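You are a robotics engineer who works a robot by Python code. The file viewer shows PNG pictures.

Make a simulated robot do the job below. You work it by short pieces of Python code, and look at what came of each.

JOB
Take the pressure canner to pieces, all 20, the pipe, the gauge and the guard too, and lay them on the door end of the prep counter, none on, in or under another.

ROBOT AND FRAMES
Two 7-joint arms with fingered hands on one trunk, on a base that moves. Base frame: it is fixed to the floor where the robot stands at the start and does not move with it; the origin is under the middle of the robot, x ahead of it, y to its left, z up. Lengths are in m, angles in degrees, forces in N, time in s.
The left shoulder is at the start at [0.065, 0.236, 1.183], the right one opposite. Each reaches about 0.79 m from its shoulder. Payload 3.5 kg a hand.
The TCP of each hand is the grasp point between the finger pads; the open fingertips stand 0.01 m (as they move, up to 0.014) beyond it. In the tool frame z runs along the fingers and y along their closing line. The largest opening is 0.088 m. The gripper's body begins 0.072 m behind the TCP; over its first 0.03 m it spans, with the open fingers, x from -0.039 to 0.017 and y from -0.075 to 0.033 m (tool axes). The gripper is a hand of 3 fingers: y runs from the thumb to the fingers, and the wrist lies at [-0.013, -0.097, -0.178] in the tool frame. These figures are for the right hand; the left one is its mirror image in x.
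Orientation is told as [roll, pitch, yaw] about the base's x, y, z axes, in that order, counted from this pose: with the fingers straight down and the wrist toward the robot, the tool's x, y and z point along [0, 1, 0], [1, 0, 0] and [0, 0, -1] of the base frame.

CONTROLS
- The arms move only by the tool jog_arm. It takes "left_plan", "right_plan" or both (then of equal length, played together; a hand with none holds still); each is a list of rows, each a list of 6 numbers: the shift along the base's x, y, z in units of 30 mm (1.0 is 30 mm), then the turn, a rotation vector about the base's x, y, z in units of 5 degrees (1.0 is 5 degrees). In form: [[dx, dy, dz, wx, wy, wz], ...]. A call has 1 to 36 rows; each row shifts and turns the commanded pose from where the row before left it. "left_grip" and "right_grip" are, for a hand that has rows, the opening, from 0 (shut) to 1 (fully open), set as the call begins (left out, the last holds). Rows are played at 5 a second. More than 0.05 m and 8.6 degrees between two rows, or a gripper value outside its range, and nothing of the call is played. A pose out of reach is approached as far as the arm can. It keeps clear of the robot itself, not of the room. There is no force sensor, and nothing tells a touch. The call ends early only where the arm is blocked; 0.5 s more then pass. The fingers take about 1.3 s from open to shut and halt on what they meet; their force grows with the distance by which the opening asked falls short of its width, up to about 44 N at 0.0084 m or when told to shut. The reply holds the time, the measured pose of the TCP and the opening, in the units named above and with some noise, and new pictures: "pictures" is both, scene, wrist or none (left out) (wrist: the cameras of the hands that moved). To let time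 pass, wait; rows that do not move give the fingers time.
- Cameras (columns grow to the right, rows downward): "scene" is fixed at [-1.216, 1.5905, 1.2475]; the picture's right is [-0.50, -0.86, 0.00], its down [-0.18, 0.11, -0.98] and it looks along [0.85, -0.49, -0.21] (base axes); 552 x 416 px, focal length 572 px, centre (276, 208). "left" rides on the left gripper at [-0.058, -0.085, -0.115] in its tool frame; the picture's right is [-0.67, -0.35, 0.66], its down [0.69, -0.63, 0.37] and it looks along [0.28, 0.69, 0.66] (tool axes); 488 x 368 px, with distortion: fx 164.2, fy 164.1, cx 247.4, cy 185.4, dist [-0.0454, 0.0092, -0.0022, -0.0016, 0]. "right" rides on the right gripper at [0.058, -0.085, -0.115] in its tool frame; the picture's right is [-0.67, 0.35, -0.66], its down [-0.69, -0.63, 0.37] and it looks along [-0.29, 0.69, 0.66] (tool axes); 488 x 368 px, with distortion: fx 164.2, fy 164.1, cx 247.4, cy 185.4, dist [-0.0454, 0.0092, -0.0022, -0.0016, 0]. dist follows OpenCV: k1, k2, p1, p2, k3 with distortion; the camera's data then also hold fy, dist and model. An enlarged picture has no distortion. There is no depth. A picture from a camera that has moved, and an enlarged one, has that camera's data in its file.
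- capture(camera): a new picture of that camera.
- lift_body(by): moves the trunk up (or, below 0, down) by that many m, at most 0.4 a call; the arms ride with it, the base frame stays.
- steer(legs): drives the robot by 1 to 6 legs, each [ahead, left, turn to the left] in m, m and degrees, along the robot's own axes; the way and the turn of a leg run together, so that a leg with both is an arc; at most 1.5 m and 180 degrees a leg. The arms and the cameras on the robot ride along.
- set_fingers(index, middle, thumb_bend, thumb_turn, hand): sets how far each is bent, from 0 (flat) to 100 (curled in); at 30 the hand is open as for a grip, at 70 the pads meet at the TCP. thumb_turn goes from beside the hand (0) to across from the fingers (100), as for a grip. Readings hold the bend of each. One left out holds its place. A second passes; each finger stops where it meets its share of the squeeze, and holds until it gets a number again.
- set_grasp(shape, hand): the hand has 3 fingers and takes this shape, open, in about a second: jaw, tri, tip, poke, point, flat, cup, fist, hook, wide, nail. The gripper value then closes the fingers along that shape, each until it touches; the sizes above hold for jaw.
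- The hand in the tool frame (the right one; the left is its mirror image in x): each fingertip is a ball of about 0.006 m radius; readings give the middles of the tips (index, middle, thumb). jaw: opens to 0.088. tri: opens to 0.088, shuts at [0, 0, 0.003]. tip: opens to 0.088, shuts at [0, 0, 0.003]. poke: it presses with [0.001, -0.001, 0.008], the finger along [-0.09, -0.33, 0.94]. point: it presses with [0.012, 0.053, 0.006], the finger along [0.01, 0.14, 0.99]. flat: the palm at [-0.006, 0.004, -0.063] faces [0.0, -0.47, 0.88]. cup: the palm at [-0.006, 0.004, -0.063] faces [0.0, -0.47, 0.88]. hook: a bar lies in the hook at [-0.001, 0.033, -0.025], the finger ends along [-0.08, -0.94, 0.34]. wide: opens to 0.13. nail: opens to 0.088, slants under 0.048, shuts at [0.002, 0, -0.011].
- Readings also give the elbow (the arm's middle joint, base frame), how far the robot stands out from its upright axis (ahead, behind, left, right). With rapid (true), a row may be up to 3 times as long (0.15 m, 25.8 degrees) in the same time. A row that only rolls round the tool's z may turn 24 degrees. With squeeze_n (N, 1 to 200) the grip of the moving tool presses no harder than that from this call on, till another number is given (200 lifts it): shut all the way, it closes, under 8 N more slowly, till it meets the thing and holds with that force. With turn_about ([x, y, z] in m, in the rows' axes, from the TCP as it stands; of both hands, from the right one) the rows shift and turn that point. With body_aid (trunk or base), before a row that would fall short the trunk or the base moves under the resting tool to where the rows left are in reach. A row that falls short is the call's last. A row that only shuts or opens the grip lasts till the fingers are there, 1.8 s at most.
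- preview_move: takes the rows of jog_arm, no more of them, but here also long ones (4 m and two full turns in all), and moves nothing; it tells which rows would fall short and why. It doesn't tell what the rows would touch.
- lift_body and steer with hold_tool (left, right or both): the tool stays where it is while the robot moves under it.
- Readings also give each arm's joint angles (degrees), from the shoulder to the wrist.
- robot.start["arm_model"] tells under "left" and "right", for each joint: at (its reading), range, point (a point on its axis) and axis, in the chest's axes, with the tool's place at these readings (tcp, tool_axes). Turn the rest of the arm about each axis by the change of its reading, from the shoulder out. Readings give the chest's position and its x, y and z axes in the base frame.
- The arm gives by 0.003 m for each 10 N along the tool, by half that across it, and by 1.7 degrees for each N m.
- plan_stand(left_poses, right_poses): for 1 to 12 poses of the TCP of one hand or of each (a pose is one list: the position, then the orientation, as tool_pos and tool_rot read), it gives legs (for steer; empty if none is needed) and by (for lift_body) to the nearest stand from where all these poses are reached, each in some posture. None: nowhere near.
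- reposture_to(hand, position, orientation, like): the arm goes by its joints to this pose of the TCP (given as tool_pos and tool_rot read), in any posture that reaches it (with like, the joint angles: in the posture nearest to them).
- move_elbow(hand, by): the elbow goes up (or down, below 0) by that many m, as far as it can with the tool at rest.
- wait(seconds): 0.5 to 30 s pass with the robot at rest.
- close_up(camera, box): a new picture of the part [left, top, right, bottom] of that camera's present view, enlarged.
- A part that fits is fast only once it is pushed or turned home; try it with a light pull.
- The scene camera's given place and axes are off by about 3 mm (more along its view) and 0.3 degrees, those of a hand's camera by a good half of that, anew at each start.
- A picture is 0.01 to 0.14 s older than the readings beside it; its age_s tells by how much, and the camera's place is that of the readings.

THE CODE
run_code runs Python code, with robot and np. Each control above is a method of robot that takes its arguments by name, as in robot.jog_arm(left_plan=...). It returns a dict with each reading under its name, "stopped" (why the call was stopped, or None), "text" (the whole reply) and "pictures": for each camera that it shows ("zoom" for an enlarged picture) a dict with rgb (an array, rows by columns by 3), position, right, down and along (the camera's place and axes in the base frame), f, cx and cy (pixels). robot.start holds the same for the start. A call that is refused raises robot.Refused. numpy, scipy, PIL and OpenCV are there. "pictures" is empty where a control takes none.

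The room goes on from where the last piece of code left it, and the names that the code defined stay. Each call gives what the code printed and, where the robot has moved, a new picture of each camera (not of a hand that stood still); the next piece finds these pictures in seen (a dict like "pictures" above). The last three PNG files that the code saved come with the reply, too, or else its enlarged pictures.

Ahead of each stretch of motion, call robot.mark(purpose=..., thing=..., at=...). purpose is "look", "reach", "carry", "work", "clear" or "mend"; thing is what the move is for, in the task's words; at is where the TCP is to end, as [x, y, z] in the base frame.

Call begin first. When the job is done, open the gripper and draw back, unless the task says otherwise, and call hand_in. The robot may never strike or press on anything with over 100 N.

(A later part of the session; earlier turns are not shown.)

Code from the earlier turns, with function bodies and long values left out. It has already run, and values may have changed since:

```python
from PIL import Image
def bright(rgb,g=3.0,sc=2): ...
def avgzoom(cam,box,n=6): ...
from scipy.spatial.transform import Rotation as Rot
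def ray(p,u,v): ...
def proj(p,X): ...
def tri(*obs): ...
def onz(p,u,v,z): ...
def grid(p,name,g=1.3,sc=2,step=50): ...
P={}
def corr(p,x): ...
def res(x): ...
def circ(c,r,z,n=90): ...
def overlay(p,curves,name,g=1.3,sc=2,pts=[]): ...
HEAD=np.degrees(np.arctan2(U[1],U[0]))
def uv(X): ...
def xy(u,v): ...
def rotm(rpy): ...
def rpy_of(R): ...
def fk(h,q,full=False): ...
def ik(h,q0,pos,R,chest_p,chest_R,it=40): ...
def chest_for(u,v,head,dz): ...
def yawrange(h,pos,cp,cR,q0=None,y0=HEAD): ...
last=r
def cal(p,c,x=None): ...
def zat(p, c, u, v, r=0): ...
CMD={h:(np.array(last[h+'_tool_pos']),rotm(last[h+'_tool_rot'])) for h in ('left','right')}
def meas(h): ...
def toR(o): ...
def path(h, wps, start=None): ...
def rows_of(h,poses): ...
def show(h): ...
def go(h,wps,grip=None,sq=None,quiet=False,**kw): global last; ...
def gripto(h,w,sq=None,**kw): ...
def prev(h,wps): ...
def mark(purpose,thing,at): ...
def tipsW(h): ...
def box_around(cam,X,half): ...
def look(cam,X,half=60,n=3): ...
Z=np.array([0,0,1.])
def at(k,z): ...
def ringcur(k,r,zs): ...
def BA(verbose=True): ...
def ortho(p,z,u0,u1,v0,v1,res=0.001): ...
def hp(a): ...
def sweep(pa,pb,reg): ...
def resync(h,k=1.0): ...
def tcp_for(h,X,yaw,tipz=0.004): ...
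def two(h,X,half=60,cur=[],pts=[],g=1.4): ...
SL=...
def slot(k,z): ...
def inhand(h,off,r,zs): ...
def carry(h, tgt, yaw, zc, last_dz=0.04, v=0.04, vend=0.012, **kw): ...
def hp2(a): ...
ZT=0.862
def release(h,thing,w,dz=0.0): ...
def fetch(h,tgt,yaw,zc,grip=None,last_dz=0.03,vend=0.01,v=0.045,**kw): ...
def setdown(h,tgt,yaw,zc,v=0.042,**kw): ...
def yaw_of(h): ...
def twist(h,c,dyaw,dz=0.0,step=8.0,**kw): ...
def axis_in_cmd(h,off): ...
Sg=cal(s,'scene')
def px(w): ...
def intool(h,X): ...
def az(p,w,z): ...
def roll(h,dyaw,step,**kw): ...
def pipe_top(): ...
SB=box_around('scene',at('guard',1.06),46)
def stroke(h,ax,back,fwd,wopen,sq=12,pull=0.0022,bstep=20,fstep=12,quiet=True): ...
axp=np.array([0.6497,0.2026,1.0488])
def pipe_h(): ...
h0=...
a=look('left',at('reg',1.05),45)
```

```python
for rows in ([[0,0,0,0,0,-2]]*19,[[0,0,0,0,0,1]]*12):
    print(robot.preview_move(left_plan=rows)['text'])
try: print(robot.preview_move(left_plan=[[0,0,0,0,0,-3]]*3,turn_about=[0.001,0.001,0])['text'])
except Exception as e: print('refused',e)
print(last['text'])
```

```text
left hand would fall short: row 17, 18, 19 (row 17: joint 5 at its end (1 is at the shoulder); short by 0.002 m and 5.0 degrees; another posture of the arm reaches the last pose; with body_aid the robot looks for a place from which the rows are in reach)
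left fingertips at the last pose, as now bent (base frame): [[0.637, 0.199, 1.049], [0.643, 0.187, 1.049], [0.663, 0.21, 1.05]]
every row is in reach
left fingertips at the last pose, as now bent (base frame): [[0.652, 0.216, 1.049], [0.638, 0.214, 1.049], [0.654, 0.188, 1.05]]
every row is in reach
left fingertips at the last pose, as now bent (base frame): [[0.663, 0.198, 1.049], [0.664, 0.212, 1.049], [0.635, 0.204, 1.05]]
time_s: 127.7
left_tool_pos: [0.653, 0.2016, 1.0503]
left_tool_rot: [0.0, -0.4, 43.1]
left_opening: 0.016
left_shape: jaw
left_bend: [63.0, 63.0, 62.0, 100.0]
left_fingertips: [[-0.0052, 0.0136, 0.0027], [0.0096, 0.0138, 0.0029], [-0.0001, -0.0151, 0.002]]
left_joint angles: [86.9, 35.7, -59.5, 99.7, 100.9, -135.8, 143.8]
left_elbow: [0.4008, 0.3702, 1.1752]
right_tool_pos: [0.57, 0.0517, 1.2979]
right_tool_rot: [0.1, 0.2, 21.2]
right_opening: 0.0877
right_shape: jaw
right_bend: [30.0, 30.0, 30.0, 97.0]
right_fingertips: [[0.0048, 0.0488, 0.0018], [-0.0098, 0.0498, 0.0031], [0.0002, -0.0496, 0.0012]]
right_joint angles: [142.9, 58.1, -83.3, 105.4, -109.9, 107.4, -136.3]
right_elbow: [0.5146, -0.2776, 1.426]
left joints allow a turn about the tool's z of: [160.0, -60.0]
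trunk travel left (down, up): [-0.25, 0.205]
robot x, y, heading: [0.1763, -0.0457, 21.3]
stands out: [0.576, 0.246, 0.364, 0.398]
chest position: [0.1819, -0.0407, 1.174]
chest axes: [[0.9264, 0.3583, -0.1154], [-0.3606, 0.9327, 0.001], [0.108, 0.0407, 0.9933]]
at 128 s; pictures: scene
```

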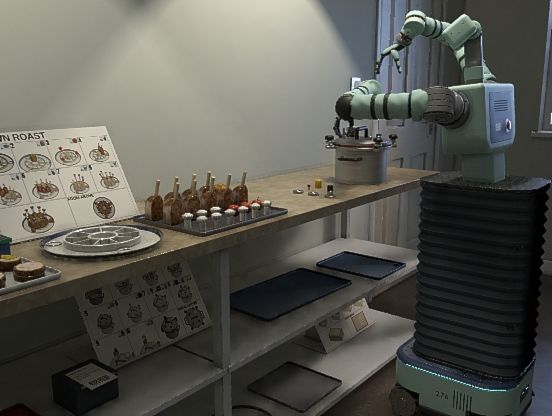

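```python
def rollposes(h,dyaw,step,start=None):
    p,R=CMD[h] if start is None else start;n=int(np.ceil(abs(dyaw)/step-1e-9))
    return [(p.copy(),Rot.from_euler('z',dyaw*i/n,degrees=True).as_matrix()@R) for i in range(1,n+1)]
def play(poses,grips={},sq=None,quiet=False,**kw):
    # poses: dict hand -> list of (pos,R); shorter lists hold at their end
    global last
    n=max(len(v) for v in poses.values());full={h:list(v)+[(v[-1] if len(v) else CMD[h])]*(n-len(v)) for h,v in poses.items()}
    for i in range(0,n,36):
        a={h+'_plan':rows_of(h,v[i:i+36]) for h,v in full.items()}
        for h,w in grips.items(): a[h+'_grip']=float(np.clip(w/0.088,0,1))
        if sq is not None: a['squeeze_n']=sq
        last=robot.jog_arm(**a,**kw)
        for h,v in full.items(): CMD[h]=v[i:i+36][-1]
        if last['stopped'] or any(np.linalg.norm(meas(h)[0]-CMD[h][0])>0.008 or Rot.from_matrix(meas(h)[1]@CMD[h][1].T).magnitude()>0.05 for h in full):
            print(last['text']);raise RuntimeError('move fell short')
    if not quiet:
        for h in full: show(h)
CMD['right']=(np.array([0.5688,0.0527,1.2988]),rotm([0.1,0.15,21.2]))
RW=np.r_[xy(0.12,-0.25),1.17]
pr=path('right',[(np.r_[xy(0.12,-0.2),1.28],55,0.04,0.05),(RW,72,0.035)])
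print(len(pr));print(robot.preview_move(right_plan=rows_of('right',pr))['text'])
Rc=toR(72);camp=dict(F_right);M=np.array([[-0.67,0.35,-0.66],[-0.69,-0.63,0.37],[-0.29,0.69,0.66]])
camp['position']=RW+Rc@np.array([0.058,-0.085,-0.115]);camp['right'],camp['down'],camp['along']=[Rc@m for m in M]
for k in ('reg','cap','gauge','kNL','kFL'): print(k,proj(camp,P[k]))
```

```text
8
right hand would fall short: row 4, 5, 6, 7, 8 (row 4: joint 7 at its end (1 is at the shoulder); short by 0.013 m and 3.0 degrees; another posture of the arm reaches the last pose; with body_aid the robot looks for a place from which the rows are in reach)
right fingertips at the last pose, as now bent (base frame): [[0.677, -0.068, 1.17], [0.691, -0.072, 1.169], [0.651, -0.164, 1.171]]
reg [[235.3392  91.6816]]
cap [[184.7256 125.6388]]
gauge [[240.3572 131.6131]]
kNL [[148.5473  61.9528]]
kFL [[233.2991 100.9611]]
at 128 s; pictures: scene
```

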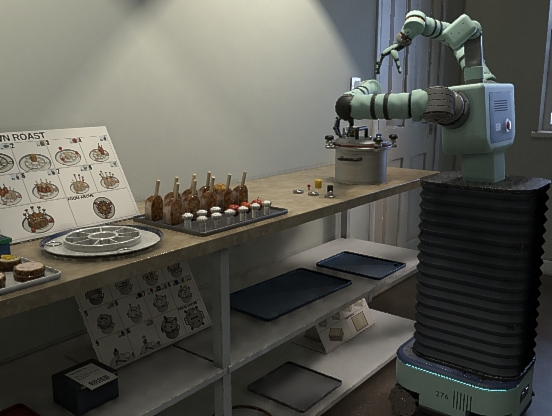

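```python
import itertools
ql=np.array([72.7,38.6,-34.3,98.6,99.3,-103.8,48.1]);pl,Rl,ptl,_=fk('left',ql)
Mi=np.diag([1,-1,1.]);best=[]
for sg in itertools.product([1,-1],repeat=7):
    for off in (0,180):
      for off7 in (0,90,-90,180):
        q=ql*np.array(sg)+[0,0,0,0,off,0,off7];p,R,pt,_=fk('right',q)
        best.append((np.linalg.norm(p-Mi@pl)+np.linalg.norm(R[:,1:]-Mi@Rl[:,1:])*0.1,sg,off,off7))
best.sort(key=lambda t:t[0]);print(best[:3])
cp=np.array(last['chest position']);cR=np.array(last['chest axes']).T
print(cR)
for h in ('left','right'):
    p,R,_,_=fk(h,last[h+'_joint angles']);print(cR@p+cp,cR.T@p+cp,last[h+'_tool_pos'])
```

```text
[(np.float64(0.0022879340614242283), (1, 1, 1, 1, 1, 1, 1), 0, 0), (np.float64(0.016062794855143957), (1, 1, 1, 1, 1, 1, -1), 0, 90), (np.float64(0.09986802019170882), (1, 1, 1, 1, -1, 1, 1), 180, 0)]
[[ 0.9264 -0.3606  0.108 ]
 [ 0.3583  0.9327  0.0407]
 [-0.1154  0.001   0.9933]]
[0.6499 0.2005 1.0526] [ 0.7037 -0.181   1.1741] [0.653, 0.2016, 1.0503]
[0.566  0.0506 1.3008] [ 0.4895 -0.225   1.3822] [0.57, 0.0517, 1.2979]
at 128 s; pictures: none, as the robot has not moved
```

```python
RW=np.r_[xy(0.12,-0.24),1.22]
q0=np.array(last['right_joint angles'])
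qg,e=ik('right',[80,60,-40,115,105,-105,50],RW,toR(72),cp,cR,80);print(qg,e)
for t in np.linspace(0,1,11):
    p,R,pts,_=fk('right',q0+(qg-q0)*t);pw=cR@p+cp;cam=pw+cR@R@np.array([0.058,-0.085,-0.115]);el=cR@pts[3]+cp
    print(round(t,1),uv(pw),round(pw[2],3),'cam',uv(cam),round(cam[2],3),'elbow',uv(el),round(el[2],3))
for k in ('cap','gauge','kNR','kFR'): print(k,yawrange('right',P[k],cp,cR,qg,HEAD+45))
for k in ('kNL','kFL'): print(k,yawrange('left',P[k],cp,cR,ql,HEAD-45))
```

```text
[  78.2403   82.036   -29.7211  108.0678  141.7139 -101.52     33.0228] 1.1713779139140844e-16
0.0 [ 0.0861 -0.0572] 1.301 cam [0.0017 0.0012] 1.416 elbow [-0.0821 -0.3429] 1.426
0.1 [0.0471 0.0031] 1.299 cam [0.0002 0.0004] 1.446 elbow [-0.0687 -0.3598] 1.405
0.2 [0.0112 0.0488] 1.347 cam [ 0.0177 -0.0199] 1.486 elbow [-0.0589 -0.3768] 1.384
0.3 [0.0079 0.0603] 1.43 cam [ 0.0572 -0.0608] 1.512 elbow [-0.0528 -0.3938] 1.362
0.4 [0.051  0.0311] 1.508 cam [ 0.1063 -0.1129] 1.507 elbow [-0.0503 -0.4105] 1.341
0.5 [ 0.1274 -0.0281] 1.542 cam [ 0.1436 -0.1621] 1.467 elbow [-0.0514 -0.4268] 1.32
0.6 [ 0.2044 -0.0963] 1.515 cam [ 0.1528 -0.1981] 1.411 elbow [-0.0557 -0.4424] 1.3
0.7 [ 0.2486 -0.154 ] 1.439 cam [ 0.1327 -0.2199] 1.361 elbow [-0.0631 -0.4572] 1.282
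0.8 [ 0.2433 -0.1931] 1.345 cam [ 0.0951 -0.2343] 1.333 elbow [-0.0732 -0.471 ] 1.266
0.9 [ 0.1936 -0.2181] 1.267 cam [ 0.0548 -0.2491] 1.327 elbow [-0.0856 -0.4837] 1.252
1.0 [ 0.12 -0.24] 1.22 cam [ 0.0211 -0.2685] 1.335 elbow [-0.0998 -0.4951] 1.241
cap ([-75, 145], array([ 79.,  55., -54., 123.,  96., -86.,  65.]))
gauge ([-75, 135], array([ 83.,  42., -50.,  93.,  99., -88.,  45.]))
kNR ([-85, 145], array([ 73.,  65., -49., 135.,  98., -85.,  66.]))
kFR ([-85, 115], array([ 78.,  41., -46.,  82.,  98., -86.,  32.]))
kNL ([-145, 75], array([  66.,   53.,  -39.,  139.,  100., -104.,   79.]))
kFL ([-135, 85], array([ 69.,  42., -35.,  91.,  97., -95.,  35.]))
at 128 s; pictures: none, as the robot has not moved
```

```python
axp[2]+=0.00037
gripto('left',0.034,quiet=True)
ps=rollposes('left',-150,19);play({'left':ps+[(axp.copy(),ps[-1][1])]})
mark('reach','blue cap',RW)
last=robot.reposture_to(hand='right',position=[float(t) for t in RW],orientation=[0,0,72],like=[float(t) for t in qg])
CMD['right']=(RW.copy(),toR(72));show('right');show('left')
```

```text
t=131.4 left pos [0.6493 0.2019 1.0507] rot [-0.2, -0.3, -107.1] err mm [-0.4 -0.7  0.4] deg [-0.2  0.3 -0.1] open 0.0331 tips [[-0.005, 0.023, 0.0026], [0.0099, 0.0234, 0.0038], [-0.0003, -0.024, 0.0031]] q [82.1, 24.7, -34.5, 54.9, 150.4, -138.9, -26.0] stop None
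t=135.8 right pos [ 0.6667 -0.1077  1.2181] rot [-0.2, 0.0, 72.0] err mm [ 1.8 -0.8 -1.9] deg [-0.1 -0.2 -0. ] open 0.0879 tips [[0.0048, 0.0488, 0.0018], [-0.0098, 0.0498, 0.0031], [0.0002, -0.0496, 0.0012]] q [80.0, 83.6, -31.5, 108.2, 142.4, -100.3, 32.0] stop None
t=135.8 left pos [0.6508 0.2    1.0491] rot [-0.2, -0.1, -106.9] err mm [ 1.1 -2.6 -1.2] deg [-0.   0.2  0.1] open 0.0331 tips [[-0.005, 0.023, 0.0026], [0.0099, 0.0234, 0.0038], [-0.0003, -0.024, 0.0031]] q [82.2, 24.9, -33.6, 55.8, 150.9, -140.0, -24.2] stop None
at 136 s; pictures: scene, right, left
```

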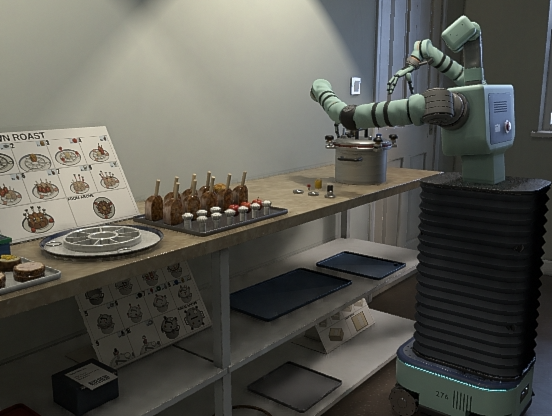

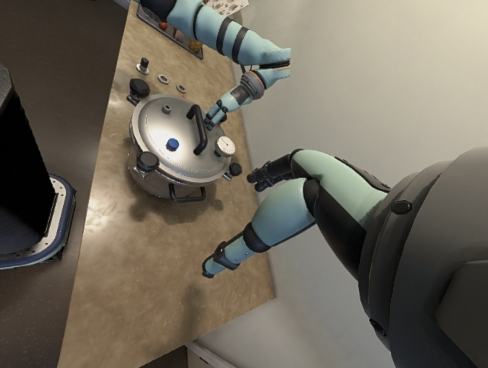

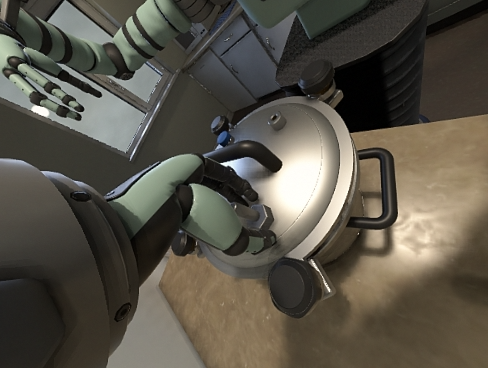

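```python
def spin(hs,dyaw,step,ax=None,tail=None,quiet=True,**kw):
    # one hand: turn about the vertical through ax; tail: shift added as a last row
    global last
    h=hs;p,R=CMD[h];n=int(np.ceil(abs(dyaw)/step-1e-9));rows=[[0,0,0,0,0,dyaw/n/5]]*n
    off=np.zeros(3) if ax is None else np.r_[np.array(ax[:2])-p[:2],0]
    if tail is not None and np.linalg.norm(tail)>1e-5: rows=rows+[[float(t) for t in np.array(tail)/0.03]+[0,0,0]]
    if ax is not None: kw['turn_about']=[float(t) for t in off]
    last=robot.jog_arm(**{h+'_plan':rows},**kw)
    Rz=Rot.from_euler('z',dyaw,degrees=True).as_matrix()
    CMD[h]=(p+off-Rz@off+(0 if tail is None else np.array(tail)),Rz@R)
    if last['stopped'] or np.linalg.norm(meas(h)[0]-CMD[h][0])>0.008 or Rot.from_matrix(meas(h)[1]@CMD[h][1].T).magnitude()>0.05:
        print(last['text']);raise RuntimeError('move fell short')
    if not quiet: show(h)
def halfturn(h,ax,off,back,fwd,wopen,sq=12,pull=0.0022,quiet=False,bstep=20,fstep=12):
    # ax: point on the axis at TCP height; off: where the axis lies in the tool frame
    if back:
        gripto(h,wopen,quiet=True)
        Rn=Rot.from_euler('z',-back,degrees=True).as_matrix()@CMD[h][1];p=CMD[h][0]
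        o=np.r_[ax[:2]-p[:2],0];pe=p+o-Rot.from_euler('z',-back,degrees=True).as_matrix()@o
        spin(h,-back,bstep,ax,tail=ax-Rn@np.r_[off,0]-pe)
    gripto(h,0.0,sq=sq,quiet=quiet)
    spin(h,fwd,fstep,ax,tail=Z*pull,quiet=False)
axp=np.array([0.6500,0.2027,1.0501]);offp=np.array([0.0015,-0.001])
go('left',[(axp-CMD['left'][1]@np.r_[offp,0],None,0.004)],quiet=True)
mark('work','pipe',axp)
halfturn('left',axp,offp,0,180,0.034)
h1=pipe_h();print('rise mm',round(h1-h0,2));h0=h1
a=look('left',at('reg',1.05),45);overlay(cal(a,'left'),ringcur('reg',0.012,[1.0495,1.0397]),'o2.png',g=1.6)
```

```text
t=138.5 left pos [0.6487 0.2013 1.0501] rot [-0.1, -0.1, -106.9] err mm [ 0.4 -0.9  0. ] deg [-0.1  0.1  0.1] open 0.0159 tips [[-0.0051, 0.0114, 0.0032], [0.0093, 0.0116, 0.0043], [-0.0001, -0.0178, 0.0017]] q [82.0, 25.2, -33.7, 56.4, 151.1, -139.9, -24.0] stop None
t=142.2 left pos [0.6511 0.2044 1.0504] rot [-0.2, -0.4, 73.0] err mm [-0.6  1.2 -1.9] deg [ 0.3 -0.3 -0. ] open 0.0155 tips [[-0.0063, 0.0132, 0.0044], [0.0104, 0.0109, 0.0028], [-0.0007, -0.0168, 0.0012]] q [108.4, 33.3, -85.7, 87.6, 122.9, -130.4, 172.5] stop None
rise mm 0.42
at 142 s; pictures: scene, left, o1.png, o2.png
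```

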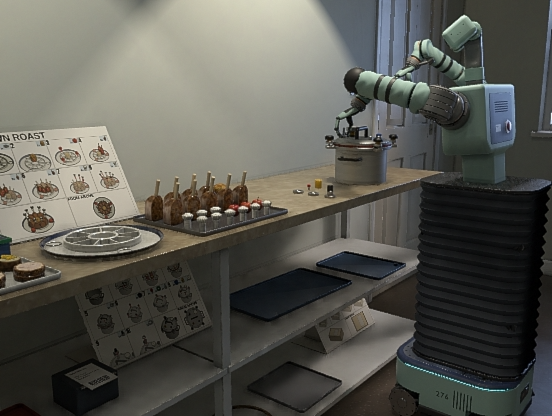

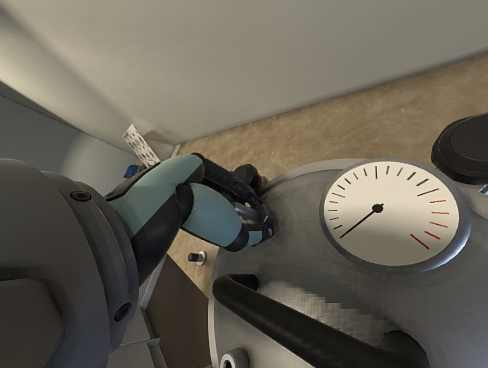

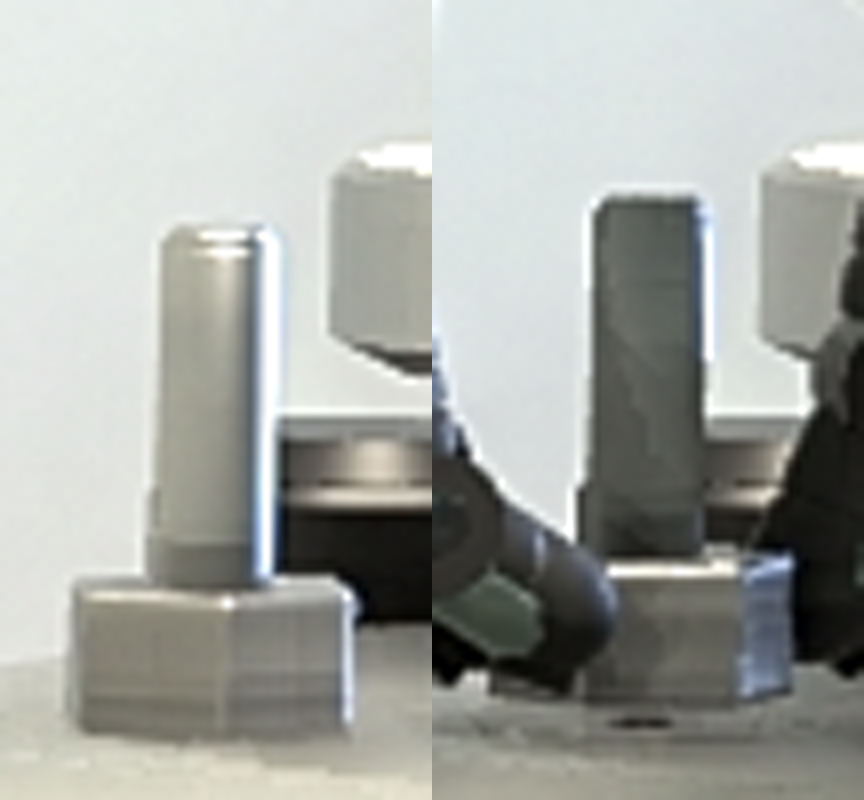

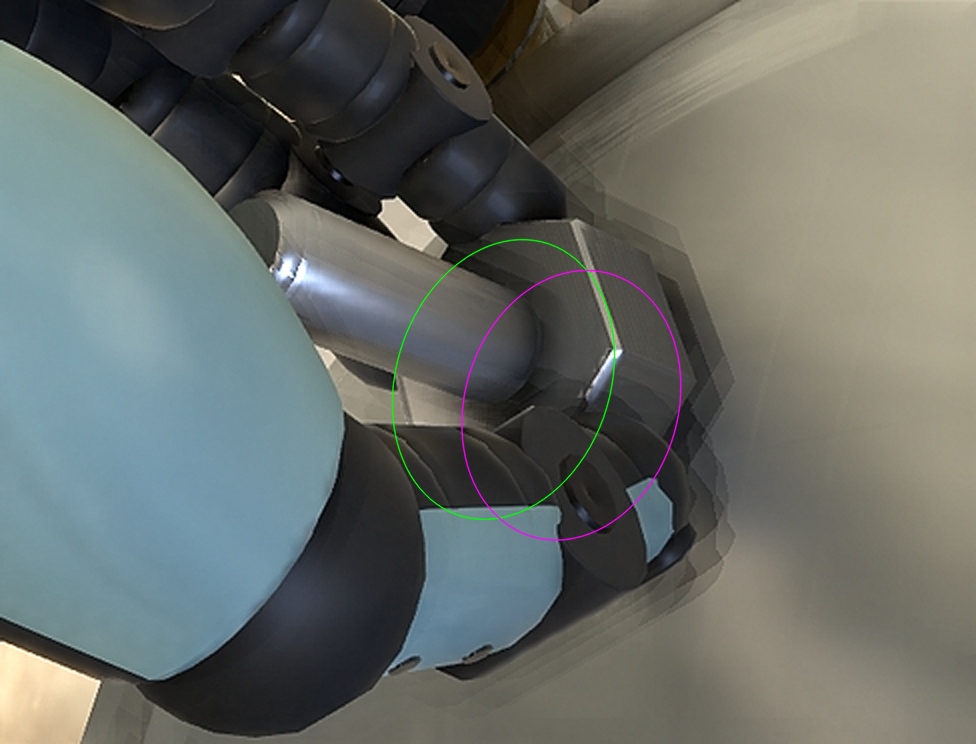

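```python
for i in range(4):
    axp[2]+=0.0005
    halfturn('left',axp,offp,180,180,0.034,quiet=True)
    h1=pipe_h();d=h1-h0;h0=h1;print('rise mm',round(d,2))
    if d>1.1 or d<0.15 or last['left_opening']<0.013: break
a=look('left',at('reg',1.05),45);overlay(cal(a,'left'),ringcur('reg',0.012,[1.0495,1.0397]),'o2.png',g=1.6)
```

```text
t=151.7 left pos [0.6517 0.2035 1.0543] rot [0.0, -0.1, 72.9] err mm [-0.   0.3  1.5] deg [ 0.1 -0.  -0.1] open 0.0096 tips [[-0.005, 0.0083, 0.0046], [0.0087, 0.0058, 0.0033], [-0.0004, -0.0151, 0.0018]] q [111.8, 33.1, -90.8, 87.2, 122.8, -123.8, 169.0] stop None
rise mm 3.69
at 152 s; pictures: scene, left, o1.png, o2.png
```

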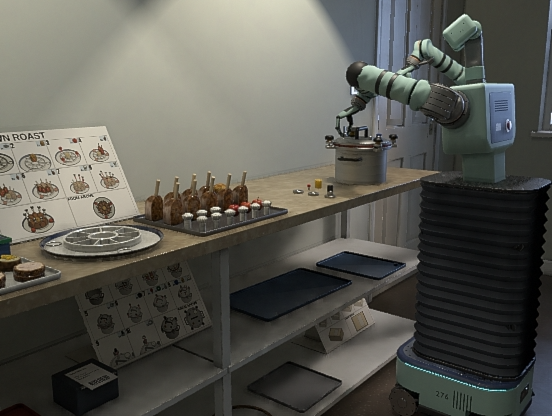

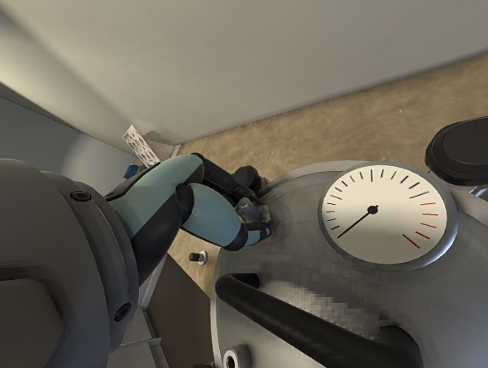

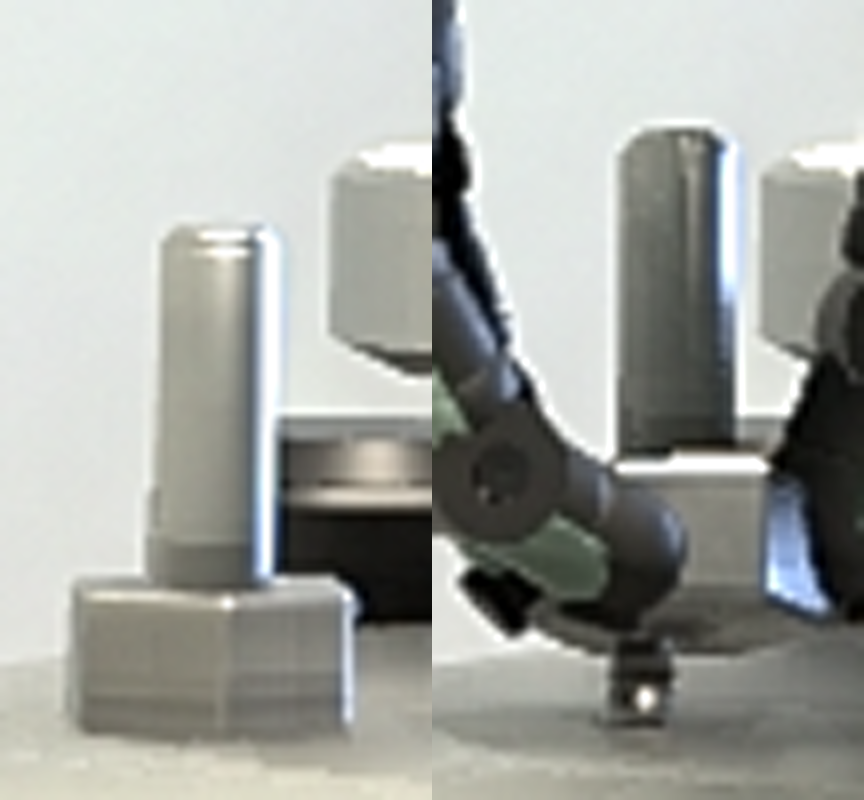

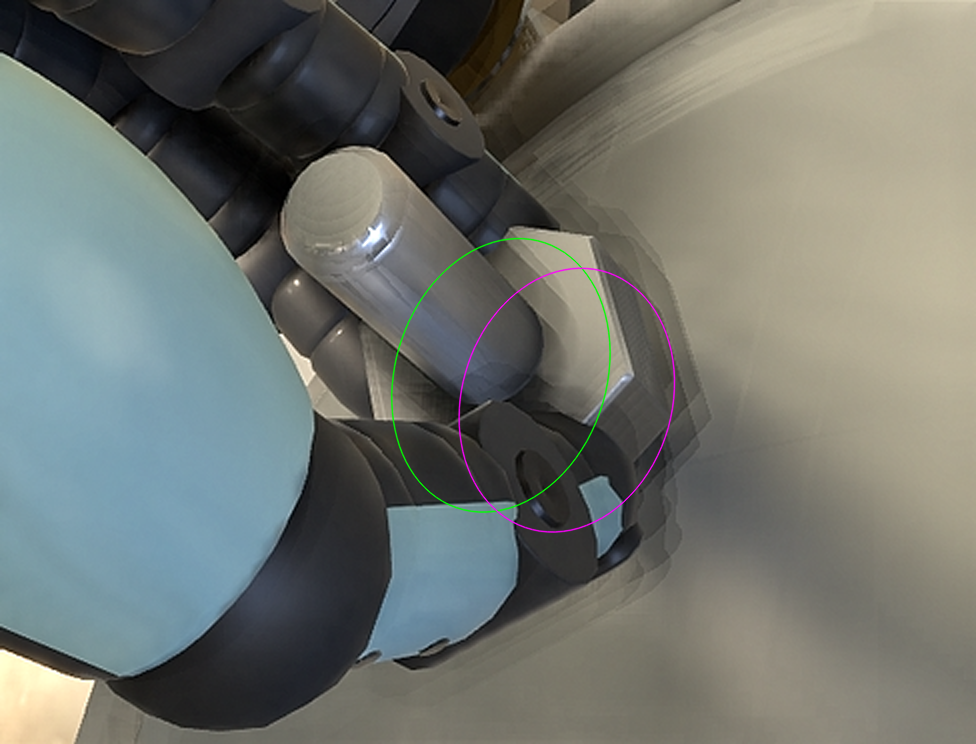

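```python
b=look('right',at('reg',1.06),30,n=5);overlay(cal(b,'right'),[],'o2.png',g=1.8,pts=list(tipsW('left')))
s=avgzoom('scene',SB,5);Image.fromarray(bright(s['rgb'][140:260,60:190],2.2,8)).save('o1.png')
a=look('left',at('reg',1.055),35,n=5);overlay(cal(a,'left'),[],'o3.png',g=2.2,pts=list(tipsW('left')))
print(tipsW('left'))
```

```text
[[0.6589 0.21   1.0497]
 [0.6451 0.2116 1.051 ]
 [0.6476 0.189  1.0525]]
at 152 s; pictures: o2.png, o1.png, o3.png
```

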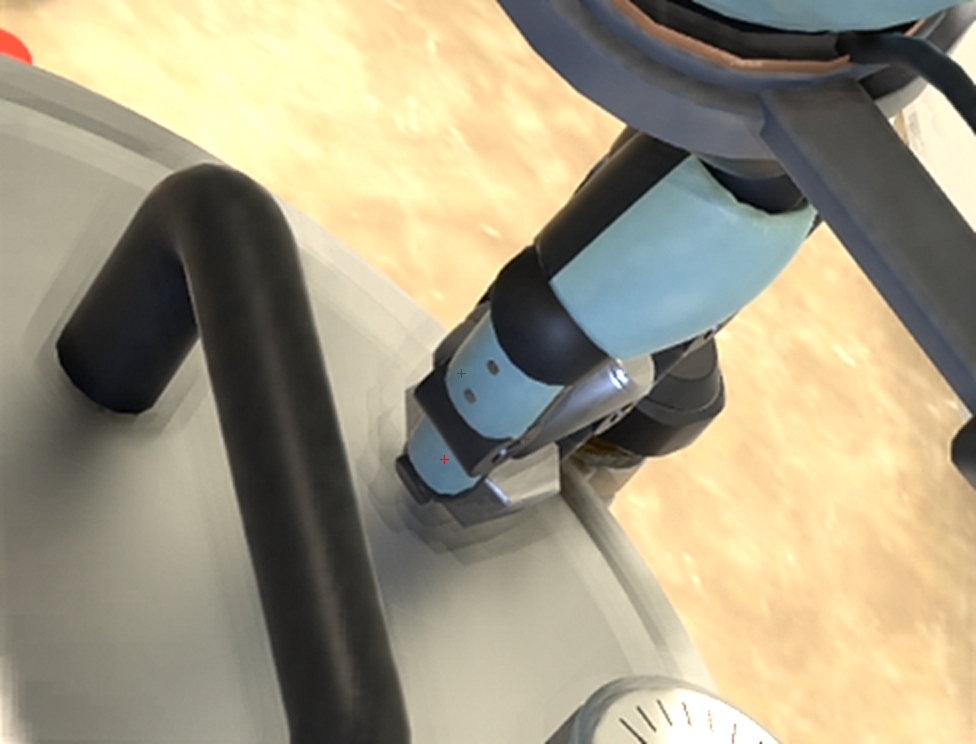

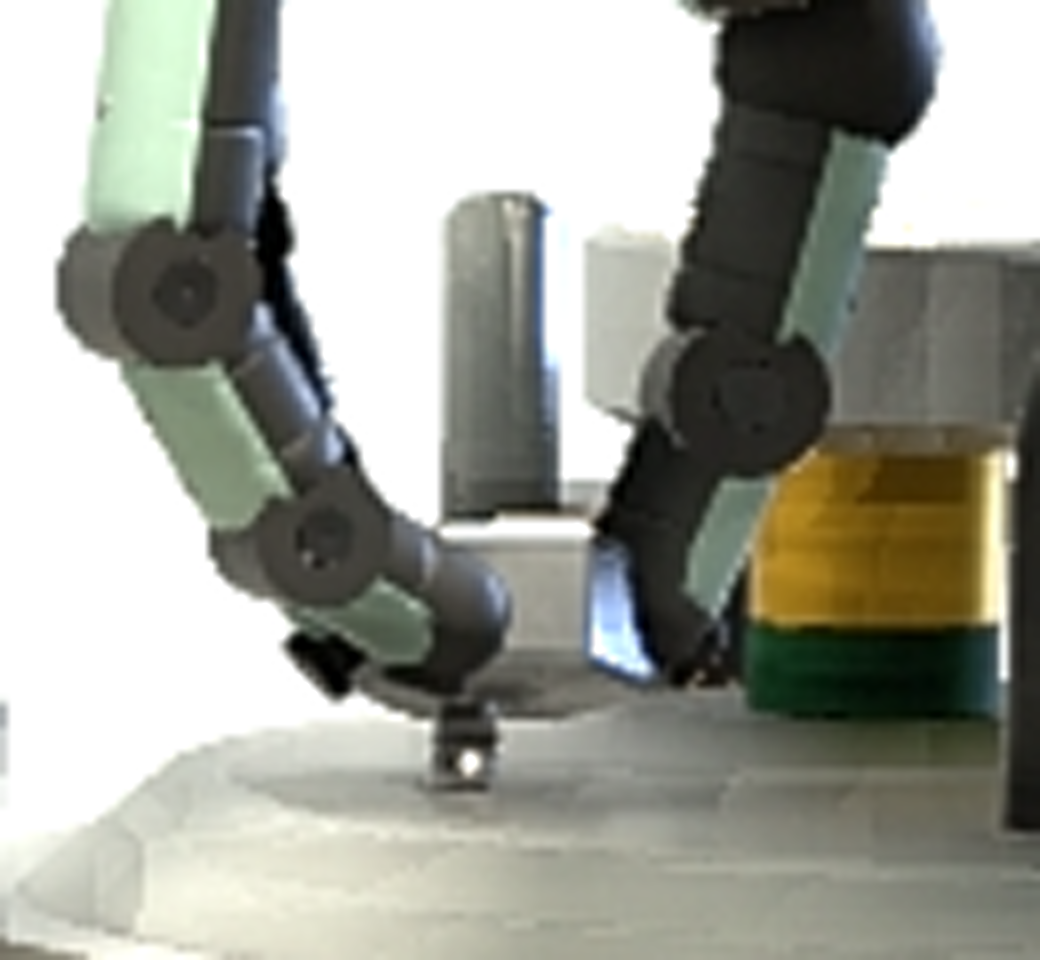

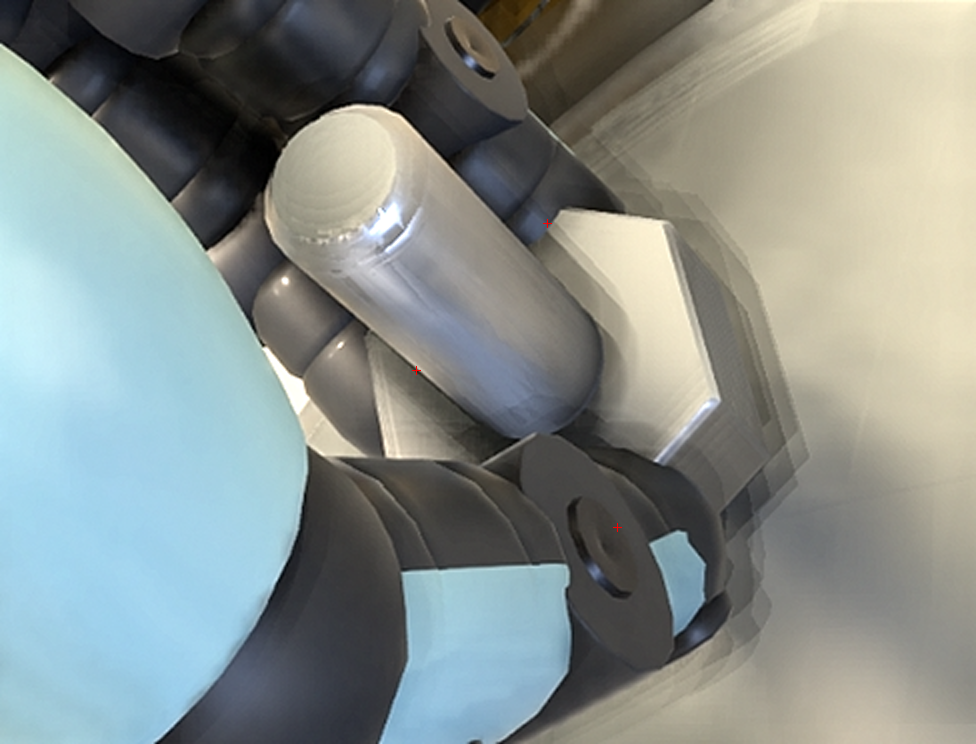

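```python
def plane(p,w1,w2):
    o,d1=ray(p,*w1);o,d2=ray(p,*w2);n=np.cross(d1,d2);return o,n/np.linalg.norm(n)
ac,sc_,bc=cal(a,'left'),cal(s,'scene'),cal(b,'right')
sp_=lambda w:(np.array(w)+0.5)/8-0.5+[60,140]
o1,n1=plane(ac,px((347,190)),px((542,367)));o2,n2=plane(sc_,sp_((497,220)),sp_((501,510)))
d=np.cross(n1,n2);d/=np.linalg.norm(d);d*=np.sign(d[2]);print('axis',d,np.degrees(np.arccos(d[2])))
top,e=tri((ac,*px((333,170))),(sc_,*sp_((497,213))),(bc,*px((630,372))));print(top,e)
foot=top-d*0.0393
def circ3(c,n,r,k=40):
    n=n/np.linalg.norm(n);e1=np.cross(n,[1,0,0.]);e1/=np.linalg.norm(e1);e2=np.cross(n,e1);t=np.linspace(0,2*np.pi,k)[:,None];return c+r*(np.cos(t)*e1+np.sin(t)*e2)
cur=[circ3(top,d,0.004),circ3(top-d*0.0295,d,0.0125),circ3(foot,d,0.0125),circ3(top-d*0.0295,d,0.0047)]
overlay(ac,cur,'o1.png',g=2.2);overlay(bc,cur,'o2.png',g=1.8)
print('in tool: foot',intool('left',foot),'axis',meas('left')[1].T@d)
```

```text
axis [ 0.2327 -0.1246  0.9645] 15.303074491660238
[0.6604 0.1922 1.0852] [0.0009, 0.001, 0.0006]
in tool: foot [-0.0015 -0.0062  0.007 ] axis [-0.259  -0.049  -0.9646]
at 152 s; pictures: o1.png, o2.png
```

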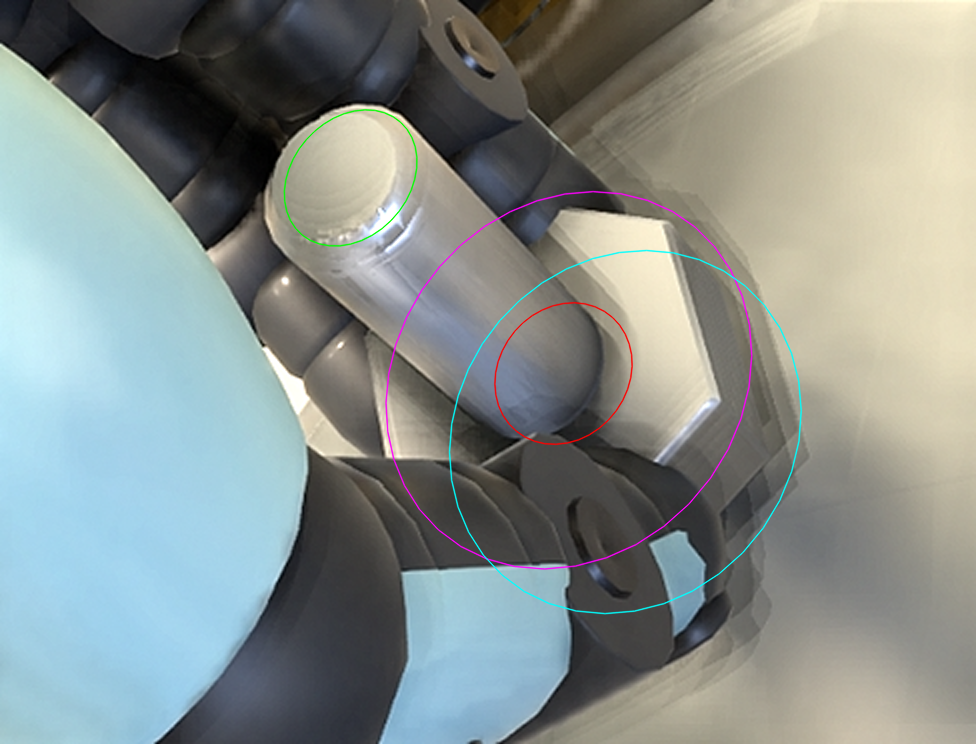

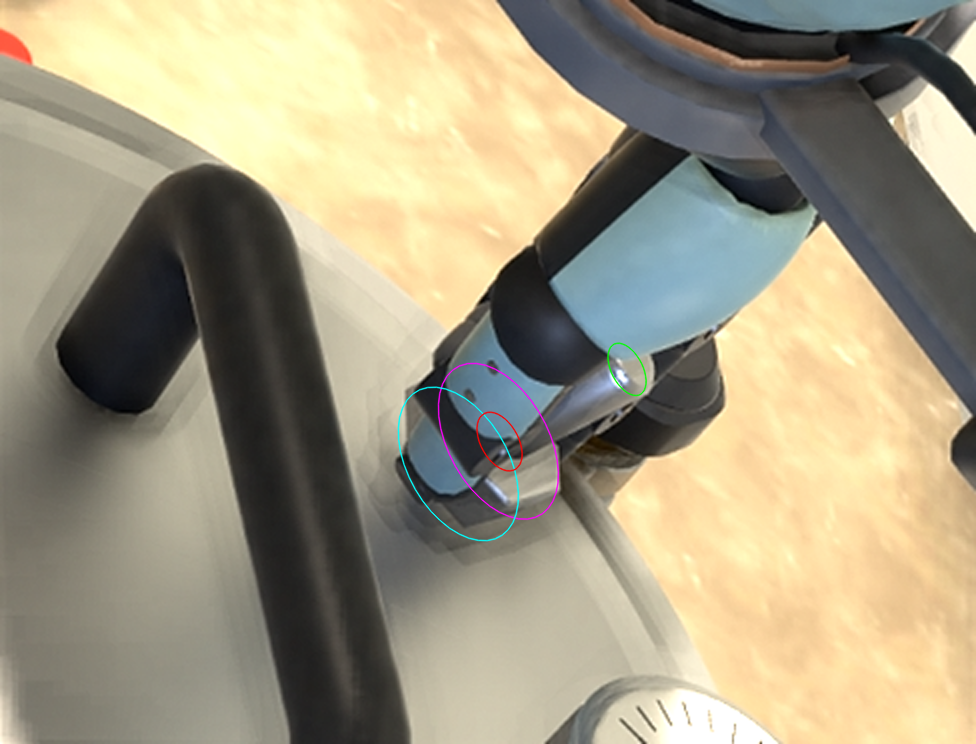

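```python
tg=slot('pipe',ZT+0.0105)
mark('carry','pipe',tg)
g=CMD['left'][0].copy()
go('left',[(g+Z*0.015,None,0.006,0.004),(g+Z*0.05,65,0.016,0.02),(np.r_[tg[:2],1.105],5,0.03,0.09),(tg+Z*0.045,-5,0.034,0.015),(tg+Z*0.008,-5,0.014,0.002),(tg+Z*0.002,-5,0.004)])
X=slot('pipe',ZT+0.015)
s=look('scene',X,46);overlay(cal(s,'scene'),[],'o2.png',g=1.5)
a=look('left',X,50);overlay(cal(a,'left'),[],'o1.png',g=1.6)
```

```text
t=157.2 left pos [0.4889 0.4035 0.8748] rot [0.2, 0.2, -4.9] err mm [-0.2 -0.8  0.3] deg [0.2 0.2 0.1] open 0.0087 tips [[-0.005, 0.0083, 0.0046], [0.0093, 0.0045, 0.0025], [-0.0004, -0.0151, 0.0018]] q [43.1, 85.5, -57.2, 117.3, 70.6, -41.8, 40.6] stop None
at 157 s; pictures: scene, left, o2.png, o1.png
```

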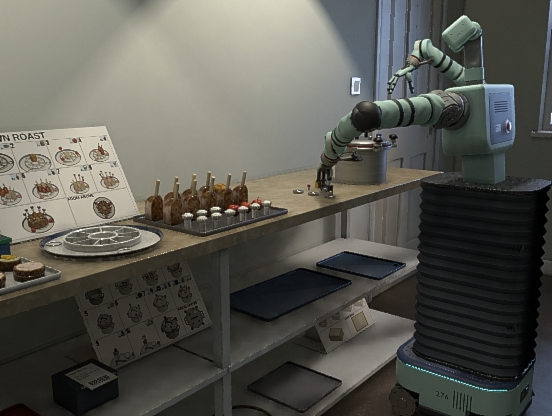

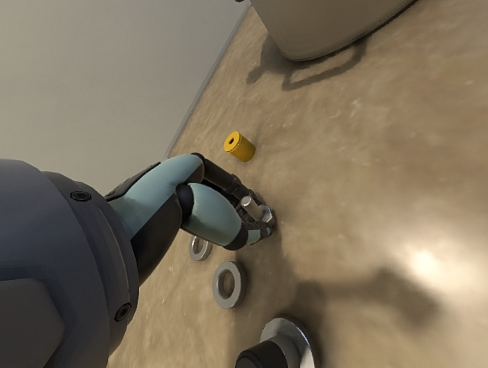

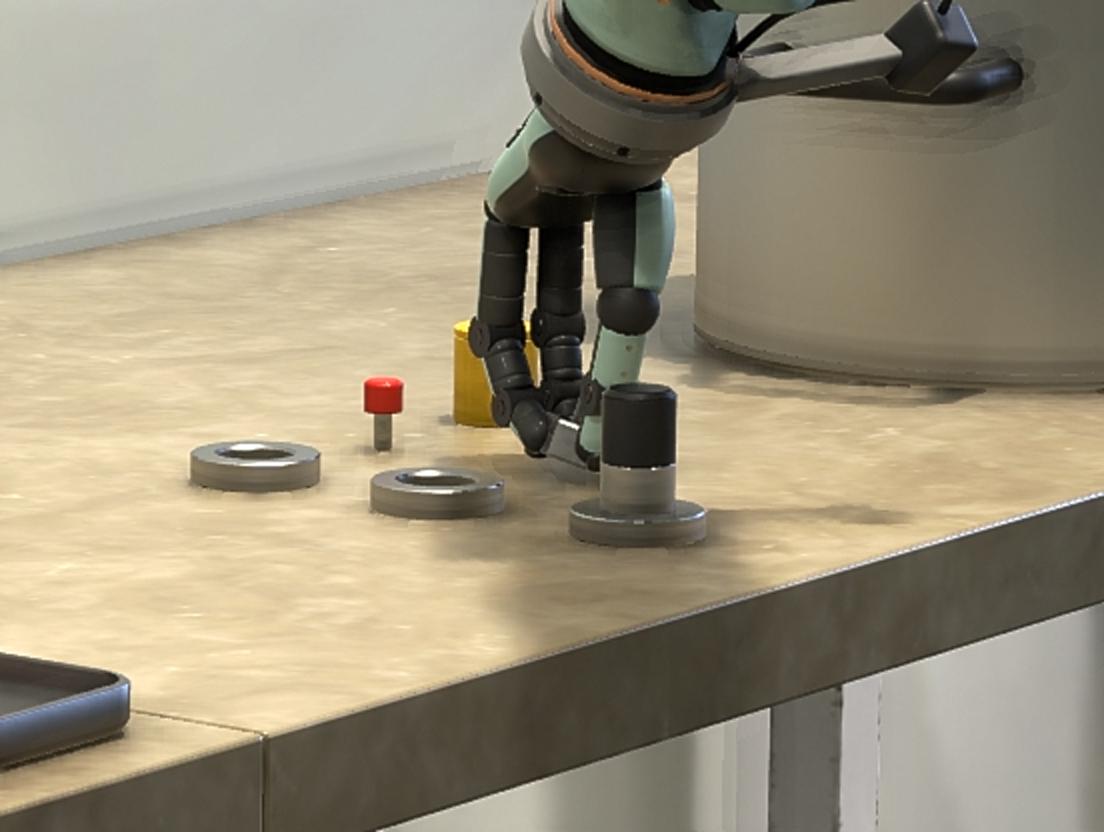

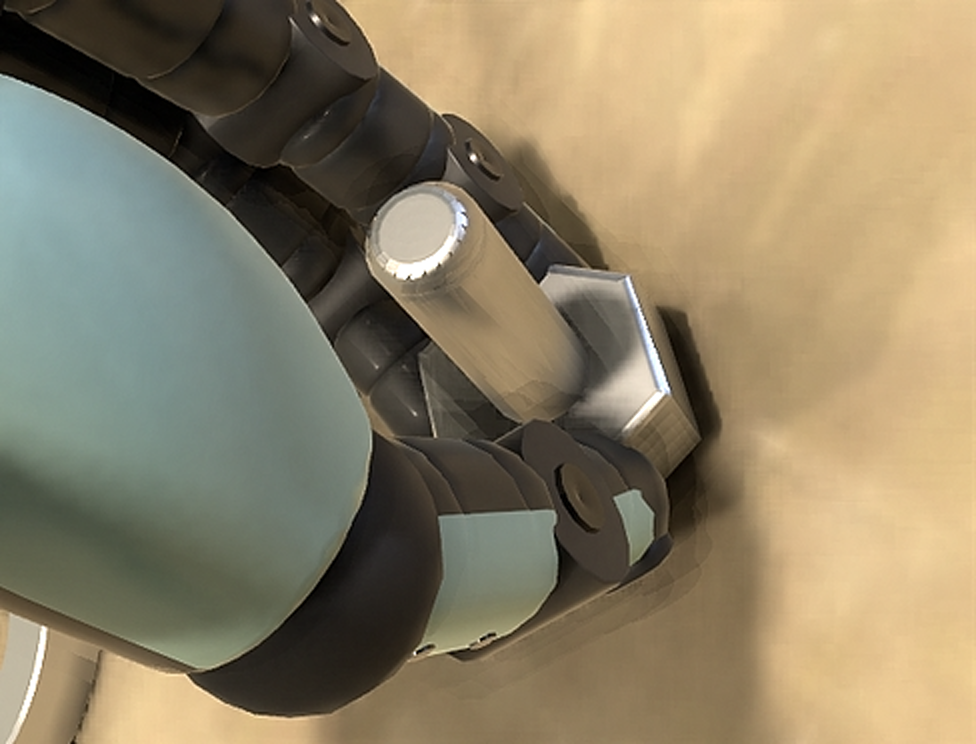

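```python
go('left',[(CMD['left'][0]-Z*0.0032,None,0.002)])
release('left','pipe',0.045)
s=look('scene',X,46);overlay(cal(s,'scene'),[],'o2.png',g=1.5)
```

```text
t=158.1 left pos [0.4902 0.4032 0.8738] rot [0.2, 0.2, -4.9] err mm [ 1.1 -1.1  2.5] deg [0.2 0.2 0.1] open 0.0088 tips [[-0.005, 0.0083, 0.0046], [0.0093, 0.0045, 0.0025], [-0.0004, -0.0151, 0.0018]] q [43.1, 85.2, -57.2, 117.2, 70.3, -41.9, 40.8] stop None
t=159.6 left pos [0.49   0.404  0.8725] rot [0.2, 0.2, -4.9] err mm [ 0.9 -0.3  1.2] deg [0.2 0.2 0.1] open 0.0443 tips [[-0.0046, 0.0273, 0.0027], [0.0086, 0.0277, 0.0035], [-0.0001, -0.0295, 0.0019]] q [42.9, 85.2, -57.2, 117.2, 69.9, -41.8, 40.9] stop None
at 160 s; pictures: scene, left, o2.png
```

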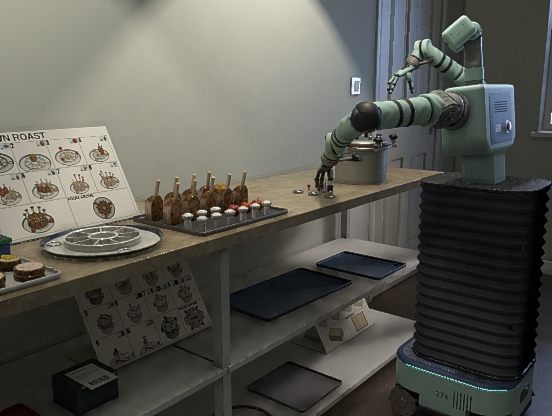

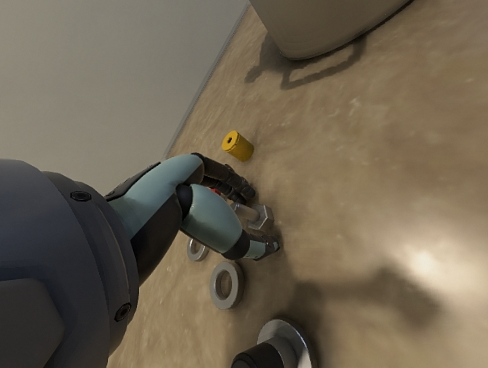

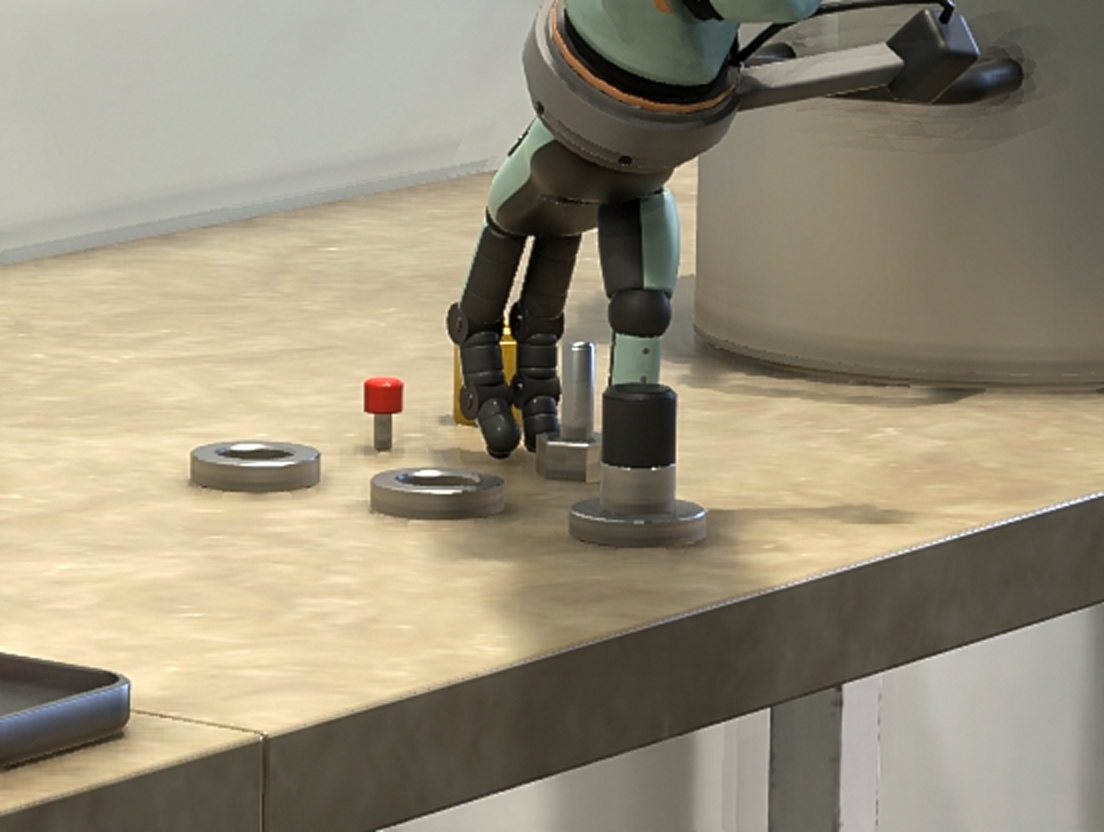

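```python
SL.update({'kFL':(0.145,0.235),'kNL':(0.075,0.27),'gauge':(0.215,-0.24),'cap':(0.215,-0.305),'seal':(0.145,-0.305),'kFR':(0.145,-0.24),'kNR':(0.075,-0.27)})
LW=np.r_[xy(0.17,0.26),1.14]
p=CMD['left'][0]
pl=path('left',[(p+Z*0.05,None,0.02,0.01),(np.r_[xy(0.15,0.29),1.03],-12,0.04,0.05),(LW,-40,0.04)])
YC=95
gc=tcp_for('right',at('cap',1.0508),YC,0.003)
pr=path('right',[(np.r_[gc[:2],1.14],YC,0.025,0.04),(gc+Z*0.03,YC,0.016)])
print(len(pl),len(pr))
mark('reach','blue cap',gc)
play({'left':pl,'right':pr},grips={'right':0.036})
cur=ringcur('cap',0.011,[1.055,1.046])
a,b=two('right',at('cap',1.055),half=50,cur=cur,pts=list(tipsW('right')))
```

```text
9 12
t=163.2 left pos [0.5265 0.3782 1.141 ] rot [-0.1, 0.0, -39.9] err mm [-0.6  1.8  1. ] deg [-0.1  0.1  0.1] open 0.0446 tips [[-0.0046, 0.0273, 0.0027], [0.0086, 0.0277, 0.0035], [-0.0001, -0.0295, 0.0019]] q [75.2, 84.0, -44.4, 100.6, 141.6, -87.2, 1.8] stop None
t=163.2 right pos [0.5937 0.0632 1.0844] rot [0.1, -0.2, 95.0] err mm [-1.7 -1.5  0.6] deg [0.2 0.1 0. ] open 0.0365 tips [[0.005, 0.0238, 0.0028], [-0.0091, 0.0238, 0.0026], [-0.0009, -0.0253, 0.0018]] q [74.3, 51.4, -41.4, 114.2, 117.3, -90.3, 28.3] stop None
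at 163 s; pictures: scene, right, left, o1.png, o2.png
```

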